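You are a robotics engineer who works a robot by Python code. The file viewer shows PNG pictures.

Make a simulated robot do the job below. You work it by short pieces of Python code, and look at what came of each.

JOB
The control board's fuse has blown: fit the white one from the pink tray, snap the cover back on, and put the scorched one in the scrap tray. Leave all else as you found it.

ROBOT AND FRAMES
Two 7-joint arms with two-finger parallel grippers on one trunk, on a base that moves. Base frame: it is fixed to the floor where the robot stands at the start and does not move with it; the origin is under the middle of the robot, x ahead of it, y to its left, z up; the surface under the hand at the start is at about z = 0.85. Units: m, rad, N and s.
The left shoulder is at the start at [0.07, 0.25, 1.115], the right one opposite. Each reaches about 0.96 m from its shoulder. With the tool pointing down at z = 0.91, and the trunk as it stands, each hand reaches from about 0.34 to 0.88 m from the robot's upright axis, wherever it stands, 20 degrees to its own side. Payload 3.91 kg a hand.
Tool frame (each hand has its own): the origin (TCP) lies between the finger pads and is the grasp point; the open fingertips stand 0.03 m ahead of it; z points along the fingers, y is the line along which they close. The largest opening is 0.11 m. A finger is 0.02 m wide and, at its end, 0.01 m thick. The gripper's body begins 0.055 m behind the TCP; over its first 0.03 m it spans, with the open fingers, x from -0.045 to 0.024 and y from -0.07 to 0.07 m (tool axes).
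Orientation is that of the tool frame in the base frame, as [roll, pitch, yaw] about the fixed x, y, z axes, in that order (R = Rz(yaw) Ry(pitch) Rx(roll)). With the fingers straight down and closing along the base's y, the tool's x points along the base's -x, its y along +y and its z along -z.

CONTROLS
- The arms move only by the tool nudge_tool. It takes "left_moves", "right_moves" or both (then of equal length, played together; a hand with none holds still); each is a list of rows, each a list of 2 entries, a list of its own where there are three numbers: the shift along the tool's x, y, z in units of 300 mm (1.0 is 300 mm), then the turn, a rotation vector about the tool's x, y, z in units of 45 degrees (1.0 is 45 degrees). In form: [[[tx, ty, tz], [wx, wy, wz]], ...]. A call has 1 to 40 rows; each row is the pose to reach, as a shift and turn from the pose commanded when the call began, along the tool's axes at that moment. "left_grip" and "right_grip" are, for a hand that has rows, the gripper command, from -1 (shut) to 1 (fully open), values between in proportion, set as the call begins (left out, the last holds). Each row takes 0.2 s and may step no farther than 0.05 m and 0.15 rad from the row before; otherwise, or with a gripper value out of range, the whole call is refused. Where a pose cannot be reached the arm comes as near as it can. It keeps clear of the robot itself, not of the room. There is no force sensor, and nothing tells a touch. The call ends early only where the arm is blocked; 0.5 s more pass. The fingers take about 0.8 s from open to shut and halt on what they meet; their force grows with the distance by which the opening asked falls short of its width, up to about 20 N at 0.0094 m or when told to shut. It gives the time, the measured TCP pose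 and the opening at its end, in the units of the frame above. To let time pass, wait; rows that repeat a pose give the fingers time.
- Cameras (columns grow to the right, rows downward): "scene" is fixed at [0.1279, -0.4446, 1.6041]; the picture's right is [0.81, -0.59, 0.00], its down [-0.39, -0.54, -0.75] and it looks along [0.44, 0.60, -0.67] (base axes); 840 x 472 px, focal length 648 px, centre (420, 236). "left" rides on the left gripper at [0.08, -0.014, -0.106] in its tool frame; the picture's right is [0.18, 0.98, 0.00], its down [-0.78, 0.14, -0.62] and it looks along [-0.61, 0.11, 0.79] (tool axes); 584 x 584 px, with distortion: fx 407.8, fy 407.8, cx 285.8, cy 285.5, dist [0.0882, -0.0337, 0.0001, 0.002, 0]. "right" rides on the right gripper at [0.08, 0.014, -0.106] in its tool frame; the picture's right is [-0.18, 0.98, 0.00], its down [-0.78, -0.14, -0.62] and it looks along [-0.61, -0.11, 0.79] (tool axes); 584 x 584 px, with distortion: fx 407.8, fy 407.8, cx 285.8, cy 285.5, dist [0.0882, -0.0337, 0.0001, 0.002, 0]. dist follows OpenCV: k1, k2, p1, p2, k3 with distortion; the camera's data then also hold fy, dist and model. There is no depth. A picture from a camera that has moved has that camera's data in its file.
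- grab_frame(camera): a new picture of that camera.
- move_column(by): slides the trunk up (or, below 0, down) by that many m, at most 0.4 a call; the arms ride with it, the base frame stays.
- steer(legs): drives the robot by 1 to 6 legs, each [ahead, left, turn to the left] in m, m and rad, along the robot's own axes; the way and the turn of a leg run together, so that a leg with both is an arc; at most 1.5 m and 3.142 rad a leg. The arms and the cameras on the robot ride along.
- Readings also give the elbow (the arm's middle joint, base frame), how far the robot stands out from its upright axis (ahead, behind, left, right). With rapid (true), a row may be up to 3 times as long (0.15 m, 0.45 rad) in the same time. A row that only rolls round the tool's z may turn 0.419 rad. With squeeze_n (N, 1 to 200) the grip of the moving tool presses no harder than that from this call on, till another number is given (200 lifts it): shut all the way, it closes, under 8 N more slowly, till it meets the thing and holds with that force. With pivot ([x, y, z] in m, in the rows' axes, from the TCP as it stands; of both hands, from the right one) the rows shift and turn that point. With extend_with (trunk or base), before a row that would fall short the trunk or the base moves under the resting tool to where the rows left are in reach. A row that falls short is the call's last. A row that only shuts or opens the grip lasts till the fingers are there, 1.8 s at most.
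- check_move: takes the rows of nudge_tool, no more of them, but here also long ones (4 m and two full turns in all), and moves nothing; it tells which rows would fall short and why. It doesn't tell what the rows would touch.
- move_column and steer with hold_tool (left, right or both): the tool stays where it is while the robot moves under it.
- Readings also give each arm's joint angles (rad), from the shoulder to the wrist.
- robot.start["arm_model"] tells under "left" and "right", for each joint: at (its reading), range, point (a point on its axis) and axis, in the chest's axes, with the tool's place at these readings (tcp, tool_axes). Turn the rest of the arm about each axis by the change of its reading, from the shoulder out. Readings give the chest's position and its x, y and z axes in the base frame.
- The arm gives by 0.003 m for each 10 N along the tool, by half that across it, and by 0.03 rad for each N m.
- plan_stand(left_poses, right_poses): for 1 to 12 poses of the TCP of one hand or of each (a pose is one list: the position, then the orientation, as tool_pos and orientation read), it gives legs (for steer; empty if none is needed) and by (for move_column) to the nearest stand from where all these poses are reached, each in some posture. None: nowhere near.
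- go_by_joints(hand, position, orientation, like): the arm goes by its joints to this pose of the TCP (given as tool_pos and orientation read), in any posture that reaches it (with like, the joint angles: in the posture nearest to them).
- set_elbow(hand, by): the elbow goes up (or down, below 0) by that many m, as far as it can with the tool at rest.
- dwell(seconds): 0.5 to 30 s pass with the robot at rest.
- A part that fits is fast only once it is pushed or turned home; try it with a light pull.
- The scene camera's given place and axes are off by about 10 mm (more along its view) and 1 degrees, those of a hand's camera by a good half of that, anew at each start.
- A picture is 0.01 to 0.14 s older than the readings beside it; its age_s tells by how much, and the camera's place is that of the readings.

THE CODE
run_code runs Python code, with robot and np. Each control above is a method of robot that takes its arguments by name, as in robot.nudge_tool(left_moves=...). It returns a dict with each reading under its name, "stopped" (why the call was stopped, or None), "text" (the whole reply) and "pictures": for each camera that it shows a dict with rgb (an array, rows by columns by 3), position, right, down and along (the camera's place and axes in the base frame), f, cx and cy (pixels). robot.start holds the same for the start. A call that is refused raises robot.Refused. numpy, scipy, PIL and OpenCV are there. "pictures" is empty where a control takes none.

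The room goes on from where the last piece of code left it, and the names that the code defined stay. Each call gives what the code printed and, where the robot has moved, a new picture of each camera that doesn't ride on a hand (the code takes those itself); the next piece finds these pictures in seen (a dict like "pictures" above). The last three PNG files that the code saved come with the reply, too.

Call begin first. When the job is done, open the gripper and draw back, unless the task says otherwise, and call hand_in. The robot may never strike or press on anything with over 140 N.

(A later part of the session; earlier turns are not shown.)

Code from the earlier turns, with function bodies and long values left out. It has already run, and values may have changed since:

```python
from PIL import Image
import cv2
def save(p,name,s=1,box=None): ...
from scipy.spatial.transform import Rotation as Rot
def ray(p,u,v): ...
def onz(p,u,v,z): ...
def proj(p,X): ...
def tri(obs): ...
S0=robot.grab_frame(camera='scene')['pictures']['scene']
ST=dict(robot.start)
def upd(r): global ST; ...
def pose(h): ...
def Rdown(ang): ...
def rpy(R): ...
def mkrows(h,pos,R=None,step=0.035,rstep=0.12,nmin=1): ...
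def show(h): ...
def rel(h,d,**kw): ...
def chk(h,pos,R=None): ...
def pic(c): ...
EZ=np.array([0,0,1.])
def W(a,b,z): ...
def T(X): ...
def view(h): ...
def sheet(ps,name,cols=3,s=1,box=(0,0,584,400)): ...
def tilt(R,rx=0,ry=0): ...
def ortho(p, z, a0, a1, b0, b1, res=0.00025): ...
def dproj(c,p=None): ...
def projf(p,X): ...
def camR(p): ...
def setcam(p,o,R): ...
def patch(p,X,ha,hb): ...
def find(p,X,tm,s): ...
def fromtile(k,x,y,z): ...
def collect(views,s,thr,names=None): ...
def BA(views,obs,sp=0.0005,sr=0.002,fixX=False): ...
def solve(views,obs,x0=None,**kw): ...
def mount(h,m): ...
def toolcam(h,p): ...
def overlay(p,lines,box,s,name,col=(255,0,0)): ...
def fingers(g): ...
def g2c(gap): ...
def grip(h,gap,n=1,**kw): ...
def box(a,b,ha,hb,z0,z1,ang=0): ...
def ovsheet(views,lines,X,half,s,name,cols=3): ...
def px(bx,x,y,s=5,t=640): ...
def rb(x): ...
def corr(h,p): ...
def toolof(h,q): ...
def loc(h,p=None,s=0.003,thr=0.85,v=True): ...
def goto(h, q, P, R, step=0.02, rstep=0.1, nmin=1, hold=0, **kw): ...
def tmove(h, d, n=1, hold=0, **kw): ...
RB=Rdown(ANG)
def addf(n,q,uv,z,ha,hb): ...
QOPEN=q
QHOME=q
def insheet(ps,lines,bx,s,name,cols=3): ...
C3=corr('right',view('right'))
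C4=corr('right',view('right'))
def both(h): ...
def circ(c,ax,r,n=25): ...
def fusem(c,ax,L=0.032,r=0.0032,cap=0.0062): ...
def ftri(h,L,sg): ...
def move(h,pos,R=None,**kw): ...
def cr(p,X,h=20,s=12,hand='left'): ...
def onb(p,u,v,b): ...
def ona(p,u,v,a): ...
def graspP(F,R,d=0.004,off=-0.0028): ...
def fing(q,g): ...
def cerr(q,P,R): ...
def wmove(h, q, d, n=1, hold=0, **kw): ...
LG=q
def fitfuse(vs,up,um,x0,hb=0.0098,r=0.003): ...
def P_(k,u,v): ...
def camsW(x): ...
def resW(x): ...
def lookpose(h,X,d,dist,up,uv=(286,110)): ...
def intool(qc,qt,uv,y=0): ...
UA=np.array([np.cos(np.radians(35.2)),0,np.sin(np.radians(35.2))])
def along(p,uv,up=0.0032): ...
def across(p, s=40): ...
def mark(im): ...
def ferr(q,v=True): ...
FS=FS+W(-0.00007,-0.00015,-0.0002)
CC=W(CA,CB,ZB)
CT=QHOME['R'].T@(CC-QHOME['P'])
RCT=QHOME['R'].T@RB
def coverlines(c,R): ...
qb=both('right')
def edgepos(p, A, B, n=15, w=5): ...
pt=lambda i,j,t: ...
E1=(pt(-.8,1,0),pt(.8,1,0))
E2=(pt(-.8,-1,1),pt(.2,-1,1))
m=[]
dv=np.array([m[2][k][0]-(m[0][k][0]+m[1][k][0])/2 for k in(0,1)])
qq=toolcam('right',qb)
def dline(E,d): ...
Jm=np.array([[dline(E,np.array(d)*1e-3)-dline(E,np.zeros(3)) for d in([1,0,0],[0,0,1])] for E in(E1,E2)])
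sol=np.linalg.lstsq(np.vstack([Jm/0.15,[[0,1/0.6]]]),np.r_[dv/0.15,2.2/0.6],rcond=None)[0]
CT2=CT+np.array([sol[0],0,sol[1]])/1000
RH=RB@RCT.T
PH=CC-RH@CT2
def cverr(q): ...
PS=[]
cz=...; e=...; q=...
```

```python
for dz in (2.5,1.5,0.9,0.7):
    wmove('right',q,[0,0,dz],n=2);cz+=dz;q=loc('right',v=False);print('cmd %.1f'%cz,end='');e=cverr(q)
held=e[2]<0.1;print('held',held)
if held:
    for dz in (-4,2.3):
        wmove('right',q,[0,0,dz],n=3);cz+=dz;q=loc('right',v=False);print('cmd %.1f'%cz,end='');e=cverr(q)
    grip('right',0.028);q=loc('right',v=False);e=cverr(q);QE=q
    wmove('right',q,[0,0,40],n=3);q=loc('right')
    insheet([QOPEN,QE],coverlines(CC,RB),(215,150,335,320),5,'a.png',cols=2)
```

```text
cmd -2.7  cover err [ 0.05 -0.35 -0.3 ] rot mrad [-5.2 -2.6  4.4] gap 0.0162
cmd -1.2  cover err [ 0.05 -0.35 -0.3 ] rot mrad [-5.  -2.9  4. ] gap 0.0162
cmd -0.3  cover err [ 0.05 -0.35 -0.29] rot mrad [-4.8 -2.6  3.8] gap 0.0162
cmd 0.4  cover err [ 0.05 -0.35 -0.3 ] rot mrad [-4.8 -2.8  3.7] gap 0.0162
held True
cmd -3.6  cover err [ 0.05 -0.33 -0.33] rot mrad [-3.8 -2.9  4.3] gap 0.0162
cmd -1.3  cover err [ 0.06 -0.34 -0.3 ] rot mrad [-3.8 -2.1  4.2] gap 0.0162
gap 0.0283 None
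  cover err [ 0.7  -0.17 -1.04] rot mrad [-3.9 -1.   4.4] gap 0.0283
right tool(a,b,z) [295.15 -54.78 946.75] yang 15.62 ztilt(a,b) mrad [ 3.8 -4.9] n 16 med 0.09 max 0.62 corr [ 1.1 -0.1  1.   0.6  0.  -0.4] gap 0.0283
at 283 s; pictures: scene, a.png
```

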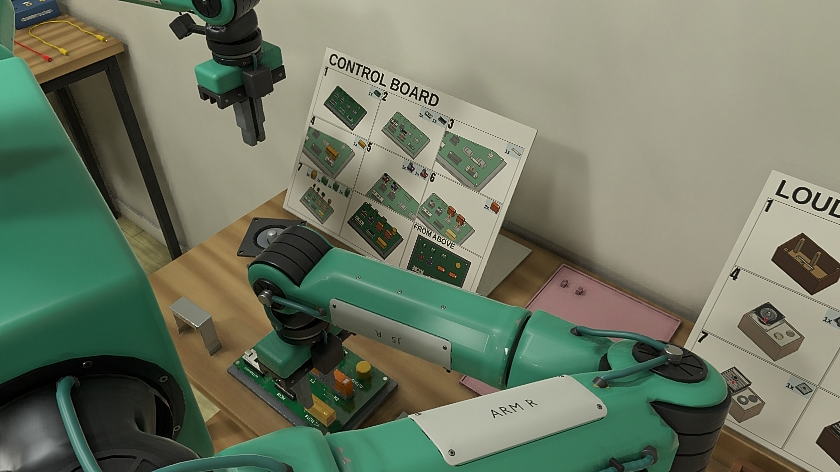

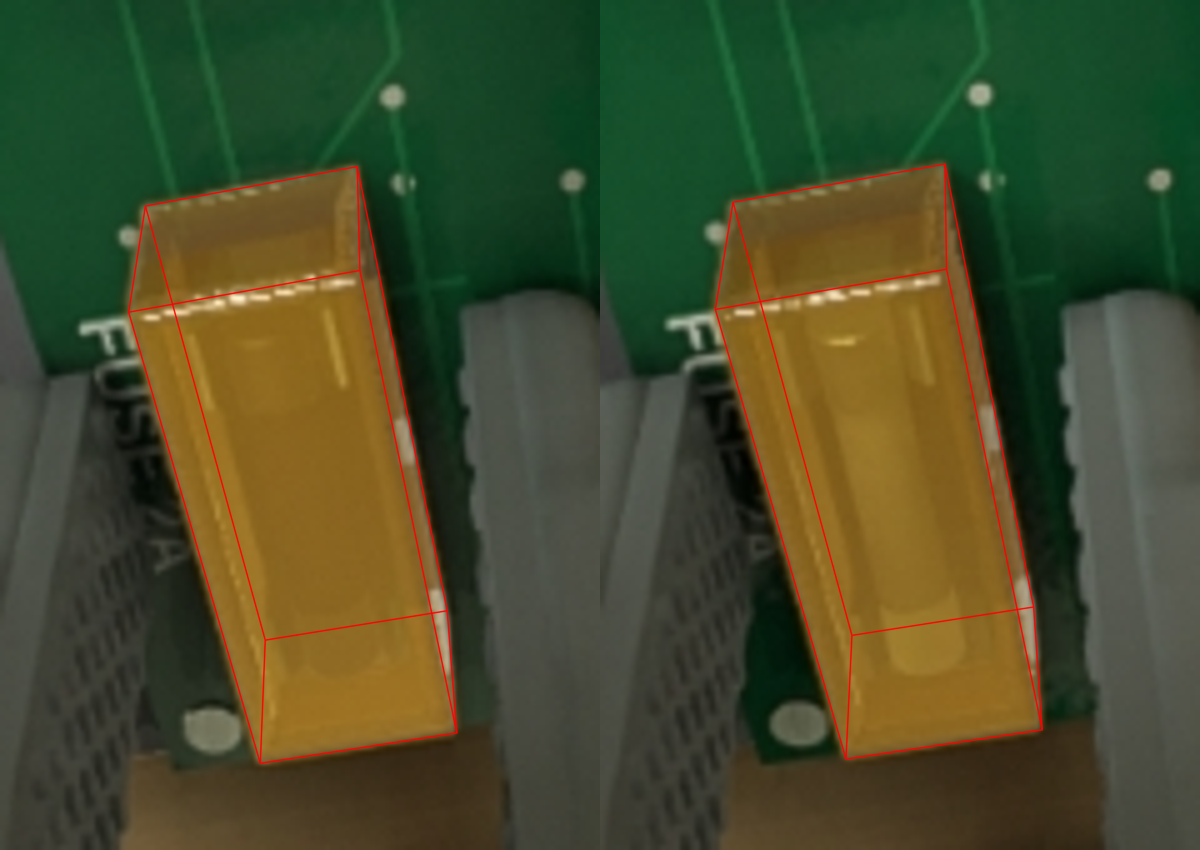

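```python
move('right',W(0.31,-0.07,1.02),RB)
move('right',W(0.48,-0.33,1.15),RB)
RS=tilt(RB,0,18)
chk('left',W(0.49,0.0,1.02),RS)
move('left',W(0.47,0.06,1.06),RS);SA=both('left')
move('left',W(0.49,-0.02,0.97),RS);SB=both('left')
sheet([SA,SB],'a.png',cols=2,s=1.5);print(T(np.array(ST['left_elbow'])))
```

```text
right pos [0.3177 0.0183 1.0207] yang 15.14 z [-0.0045  0.0029 -1.    ] gap 0.0283 j [1.391, 0.241, -1.614, 2.258, -1.761, 1.611, 0.182] stopped None
right pos [ 0.5529 -0.1861  1.1506] yang 15.14 z [-0.0017 -0.0036 -1.    ] gap 0.0283 j [1.585, 0.752, -1.41, 1.88, -1.511, 1.73, -0.702] stopped None
every row is in reach
left pos [0.436  0.1829 1.0606] yang 15.07 z [-0.0821  0.2958 -0.9517] gap 0.0051 j [1.953, 0.602, -2.094, 2.169, 1.723, -1.461, 0.143] stopped None
cam [ 470.    55.3 1060.8] read [ 469.5   55.6 1060.6] tilt [  0.4 306.1] gap 0.0051
left pos [0.4776 0.1164 0.9703] yang 15.09 z [-0.0782  0.2988 -0.9511] gap 0.0051 j [1.745, 0.377, -2.119, 1.92, 1.62, -1.375, 0.173] stopped None
cam [492.2 -19.6 970.2] read [491.2 -19.8 970.3] tilt [  6.  311.9] gap 0.0051
[0.5296 0.2445 1.3307]
at 290 s; pictures: scene, a.png
```

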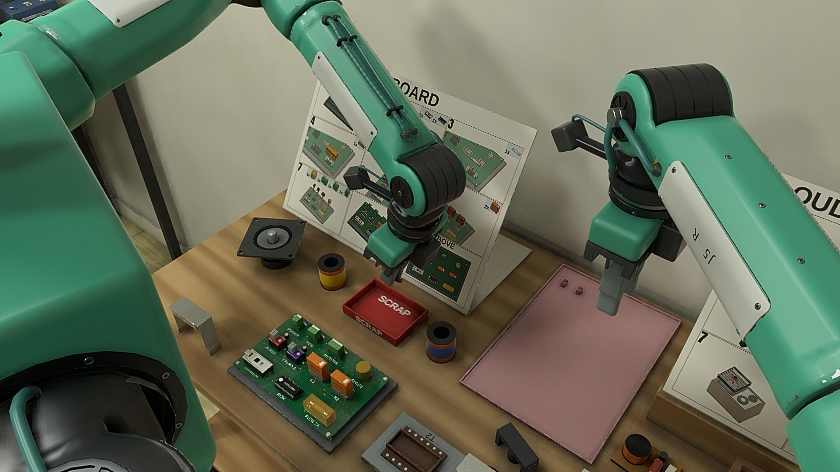

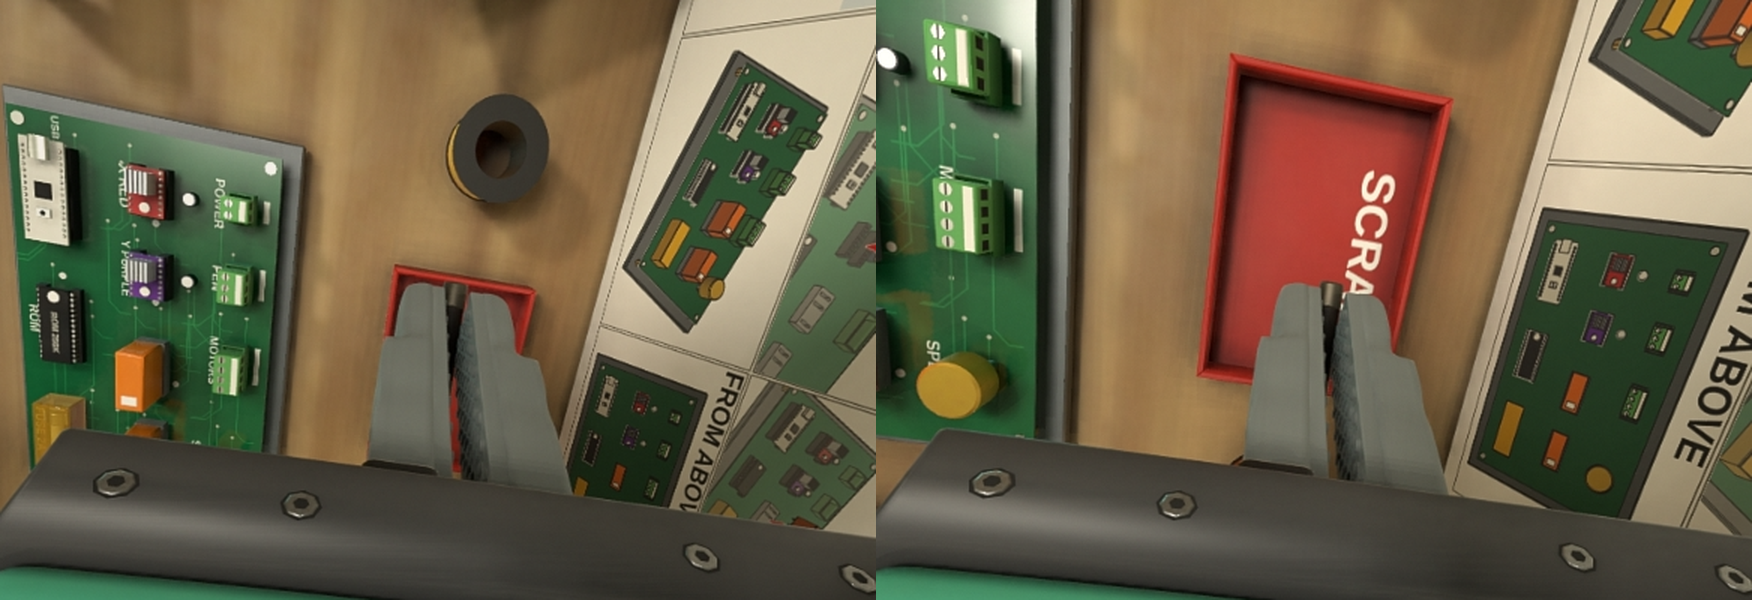

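```python
X1,e1=tri([(SA,395/1.5,266/1.5),(SB,355/1.5,54/1.5)]);X2,e2=tri([(SA,536/1.5,288/1.5),(SB,577/1.5,100/1.5)]);zt=(X1[2]+X2[2])/2
X3=onz(SB,321/1.5,376/1.5,zt);print(T(X1),T(X2),T(X3),e1,e2)
SC=(X2+X3)/2;print('centre',T(SC))
Xs,es=tri([(SB,(1370-876)/1.5,300/1.5),(S0,402,309)]);print('floor text (rough)',T(Xs),es)
FL=LG['R'].T@(FS-LG['P']);print(FL*1000)
low=min((RS@(FL+s*0.016*UA))[2] for s in(-1,1))-0.0032;print(low)
tc=T(SC);Pd=W(tc[0],tc[1],0)-RS@FL*np.array([1,1,0]);Pd[2]=0.853-low;print(T(Pd))
goto('left',SB,Pd+0.012*EZ,RS,step=0.015);q=both('left')
save(q,'a.png',3,(140,60,460,380))
```

```text
[0.4559 0.0593 0.8642] [0.5329 0.0588 0.8599] [ 0.454  -0.0522  0.862 ] [0.26, 0.26] [0.27, 0.27]
centre [0.4935 0.0033 0.861 ]
floor text (rough) [ 0.5234 -0.0164  0.8352] [0.96, 0.96]
[-4.9588  0.0804 28.404 ]
-0.03647745263863702
[ 0.4933 -0.0008  0.8895]
cam [493.8  -0.2 900. ] read [493.8   1.2 899.3] tilt [  1.6 310.5] gap 0.0051
at 291 s; pictures: scene, a.png
```

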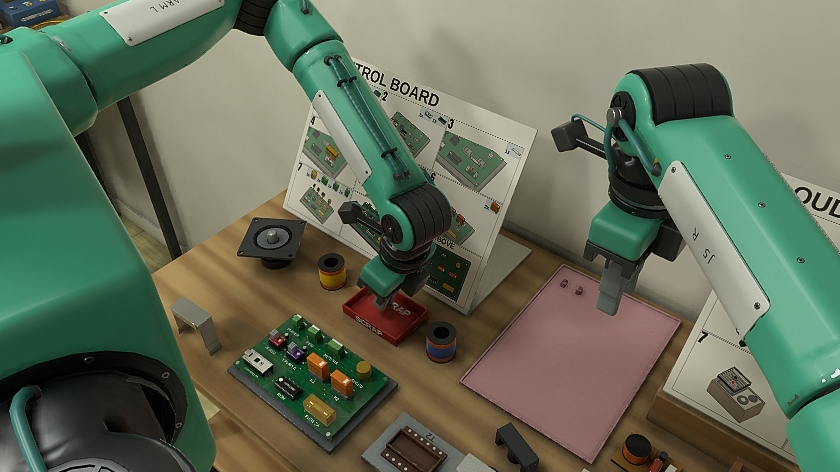

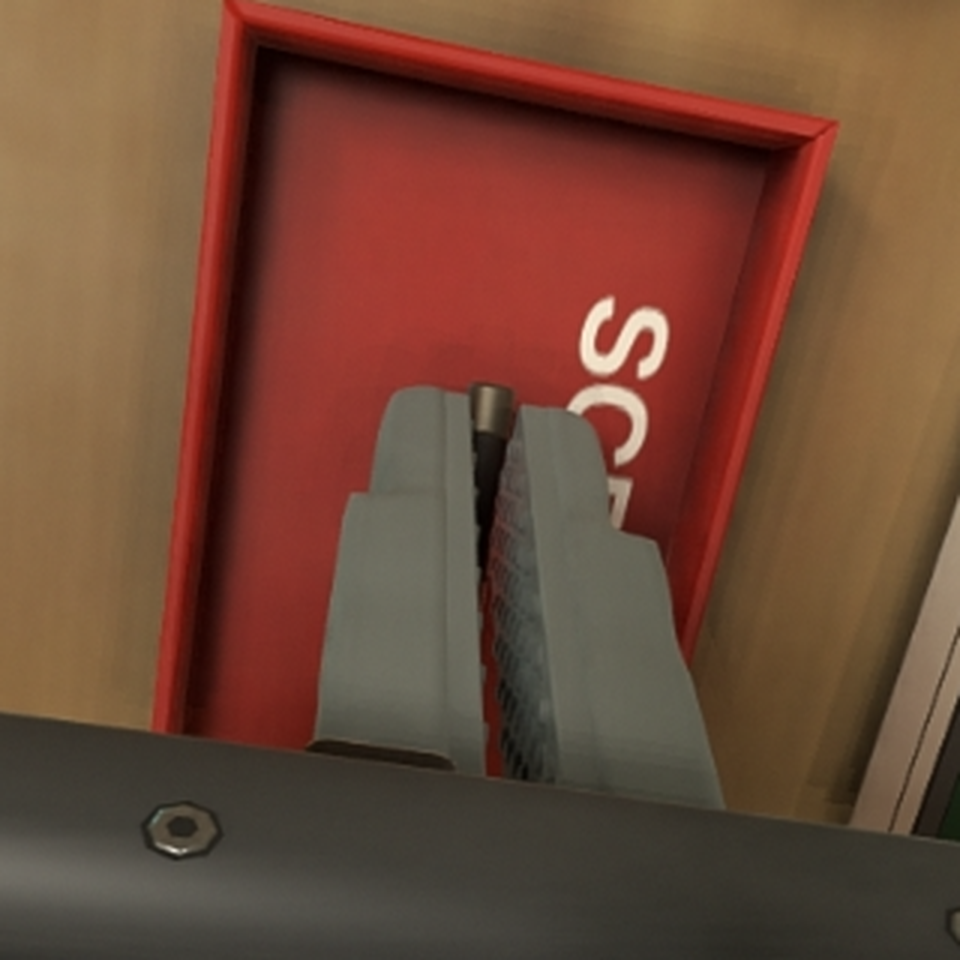

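```python
wmove('left',q,[0,0,-10.5],n=4);q=both('left');Z1=q
grip('left',0.022);upd(robot.dwell(seconds=1.0));Z2=both('left')
wmove('left',q,[0,-10,60],n=4);grip('left',0.08);upd(robot.dwell(seconds=2.0));Z3=both('left')
sheet([Z1,Z2,Z3],'a.png',cols=3,s=1.9,box=(140,20,460,340))
```

```text
cam [494.2   0.3 889.8] read [492.8   0.6 888.1] tilt [  3.2 312.1] gap 0.0051
gap 0.0219 None
cam [493.5  -0.7 888.9] read [491.3  -0.8 890.1] tilt [  1.2 313. ] gap 0.0219
gap 0.0797 None
cam [494.1  -7.7 950.3] read [492.1  -9.3 948.7] tilt [  3.5 310. ] gap 0.0797
at 298 s; pictures: scene, a.png
```

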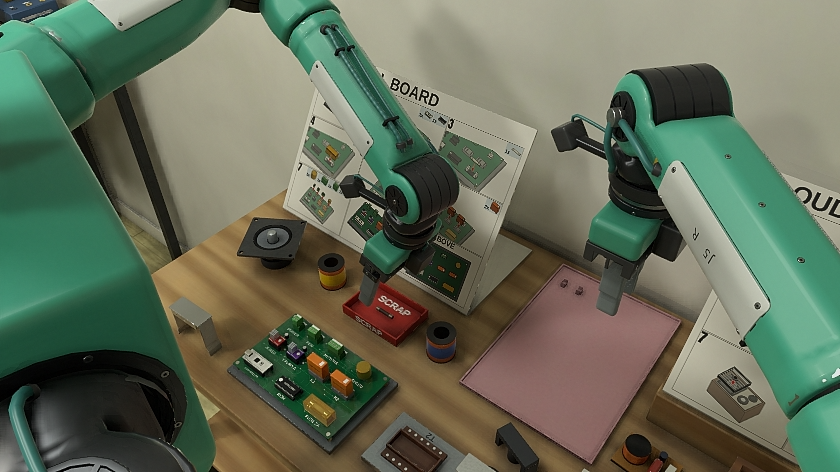

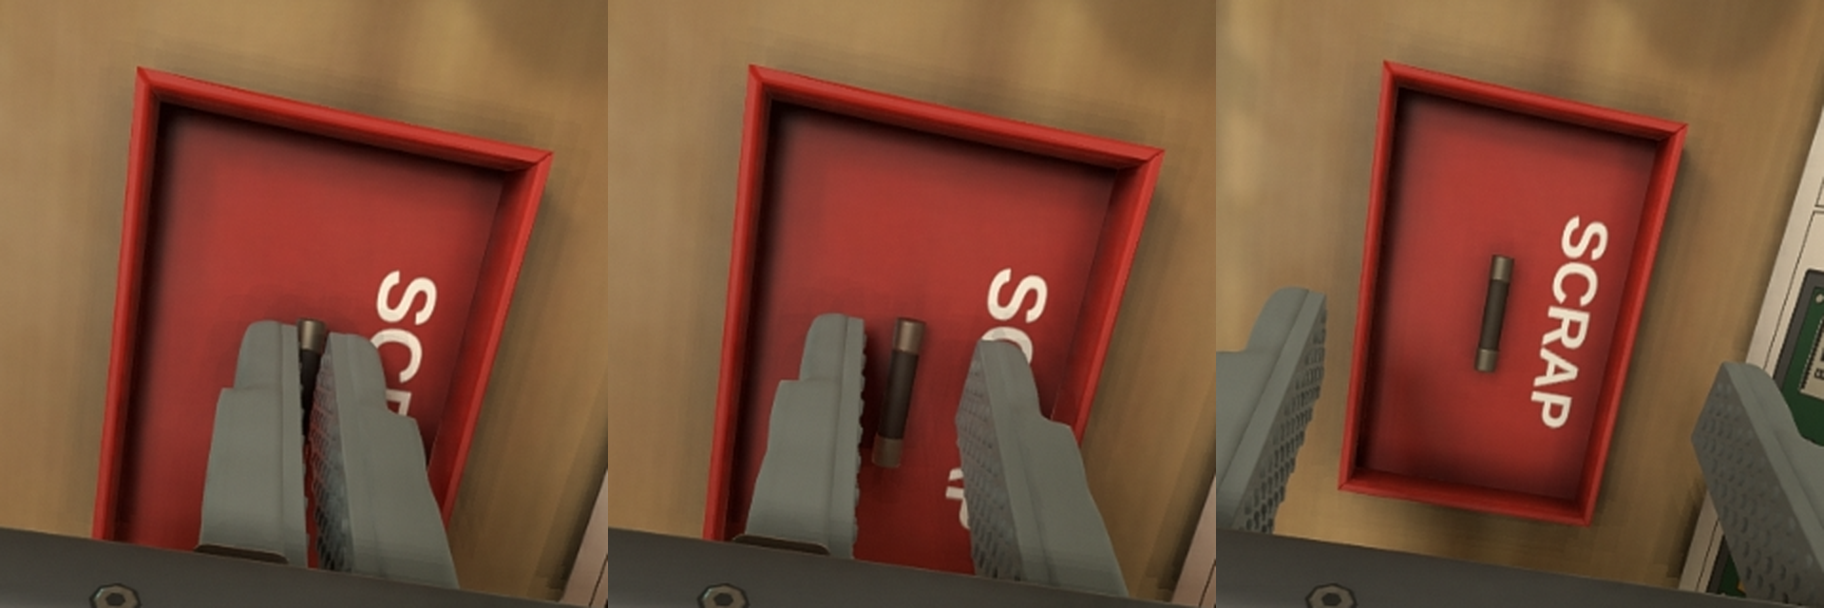

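```python
move('left',W(0.45,0.0,1.05),RS)
qf=loc('left')
move('left',W(0.47,0.22,1.15),RB,grip=1.0)
move('right',W(0.48,-0.33,1.2),RB,grip=1.0,nmin=5)
upd(robot.dwell(seconds=2))
SF=pic('scene')
a=Image.fromarray(S0['rgb']).crop((160,180,700,472)).resize((1080,584),Image.LANCZOS);b=Image.fromarray(SF['rgb']).crop((160,180,700,472)).resize((1080,584),Image.LANCZOS)
Image.fromarray(np.vstack([np.array(a),np.array(b)])).save('a.png')
save(qf,'b.png',1.5)
```

```text
left pos [0.4323 0.1251 1.0493] yang 15.53 z [-0.0796  0.2985 -0.9511] gap 0.0797 j [1.878, 0.447, -2.042, 2.103, 1.731, -1.45, 0.253] stopped None
left tool(a,b,z) [ 450.31   -0.09 1050.46] yang 15.55 ztilt(a,b) mrad [  4.7 306.3] n 6 med 0.07 max 0.15 corr [ 0.4 -0.4  0.2 -0.6  0.3 -0.3] gap 0.0797
left pos [0.3949 0.3416 1.1505] yang 14.91 z [-0.0025 -0.0007 -1.    ] gap 0.1101 j [2.157, 1.344, -2.005, 2.342, 1.758, -1.581, -0.337] stopped None
right pos [ 0.5519 -0.1831  1.1988] yang 15.20 z [ 0.0035  0.0009 -1.    ] gap 0.1101 j [1.641, 0.735, -1.37, 1.857, -1.452, 1.787, -0.696] stopped None
at 305 s; pictures: scene, a.png, b.png
```

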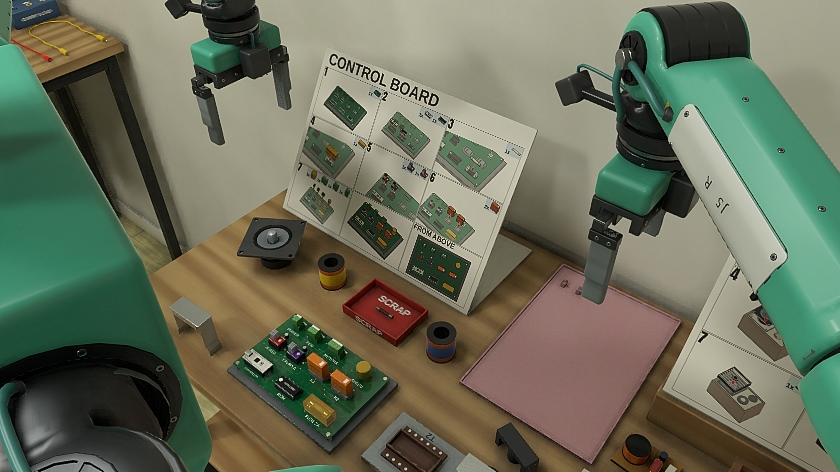

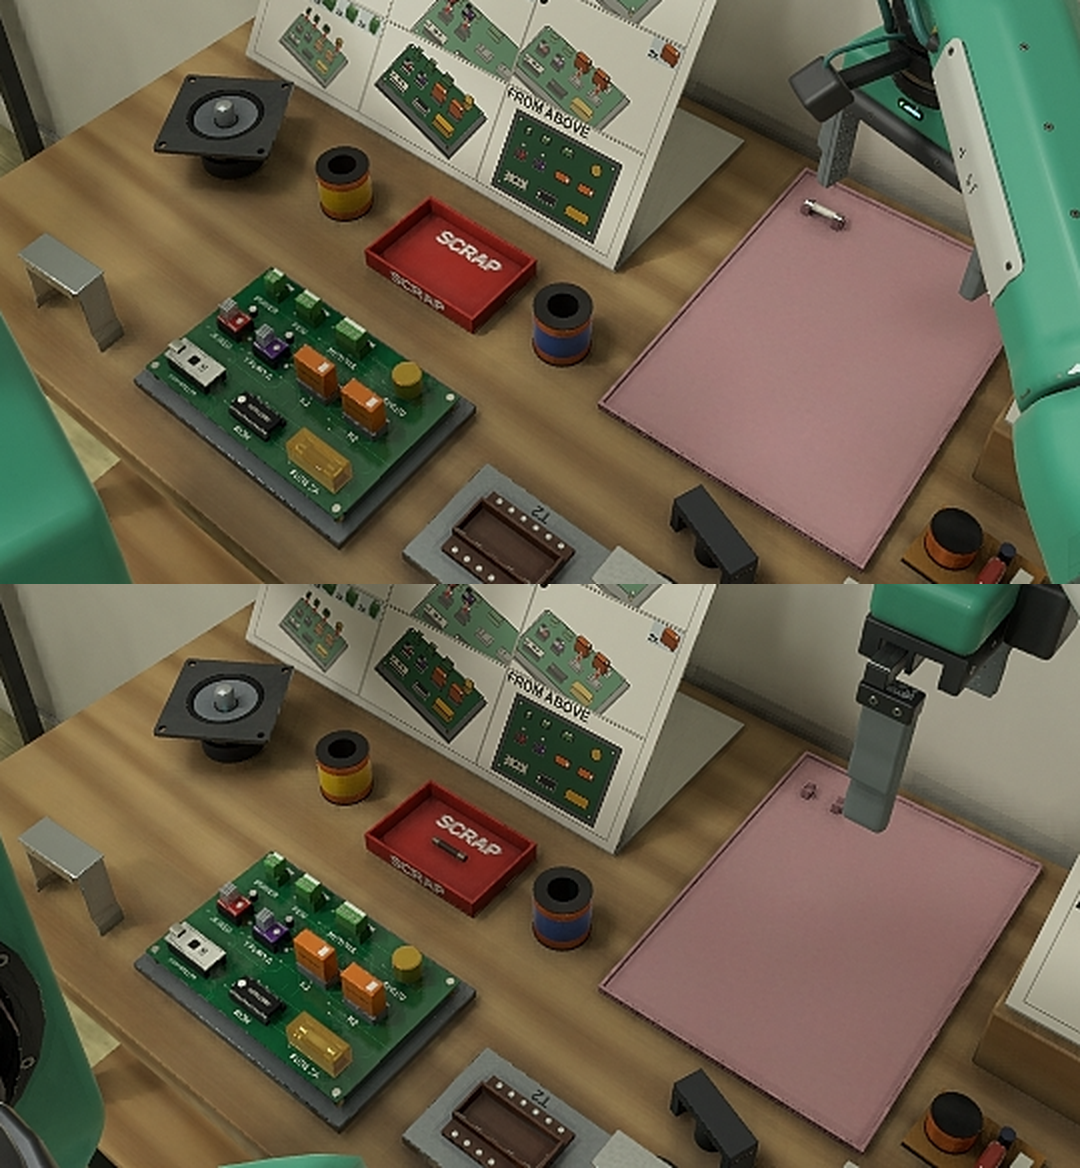

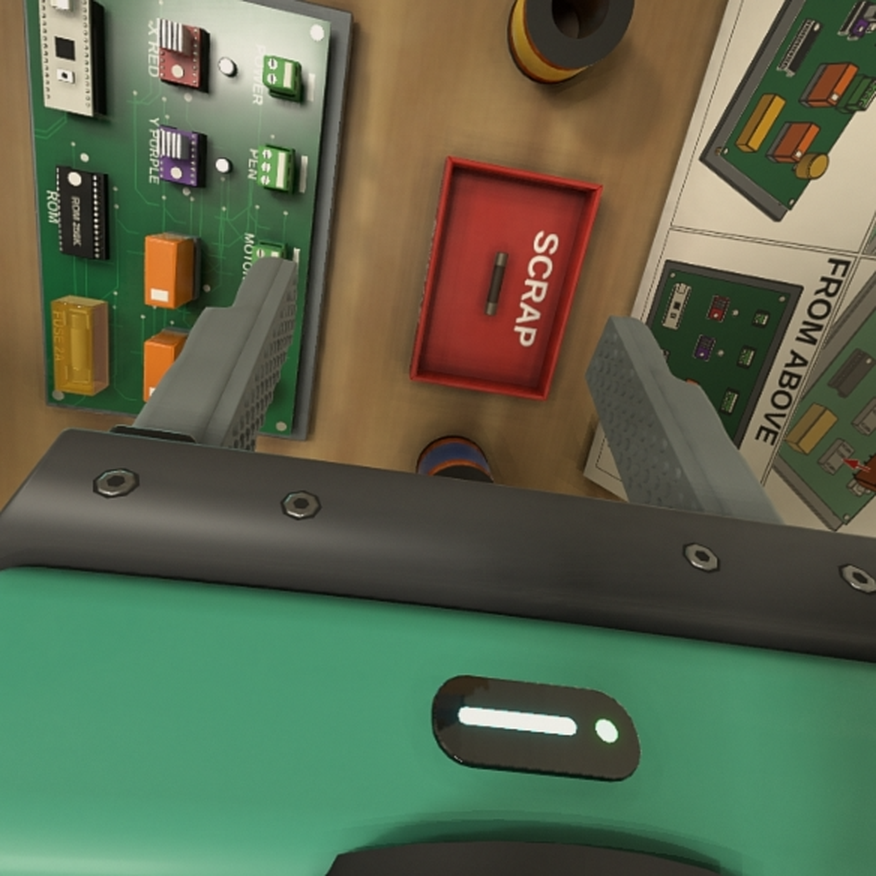

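Request:
hand_in()

```text
Handed in.
```

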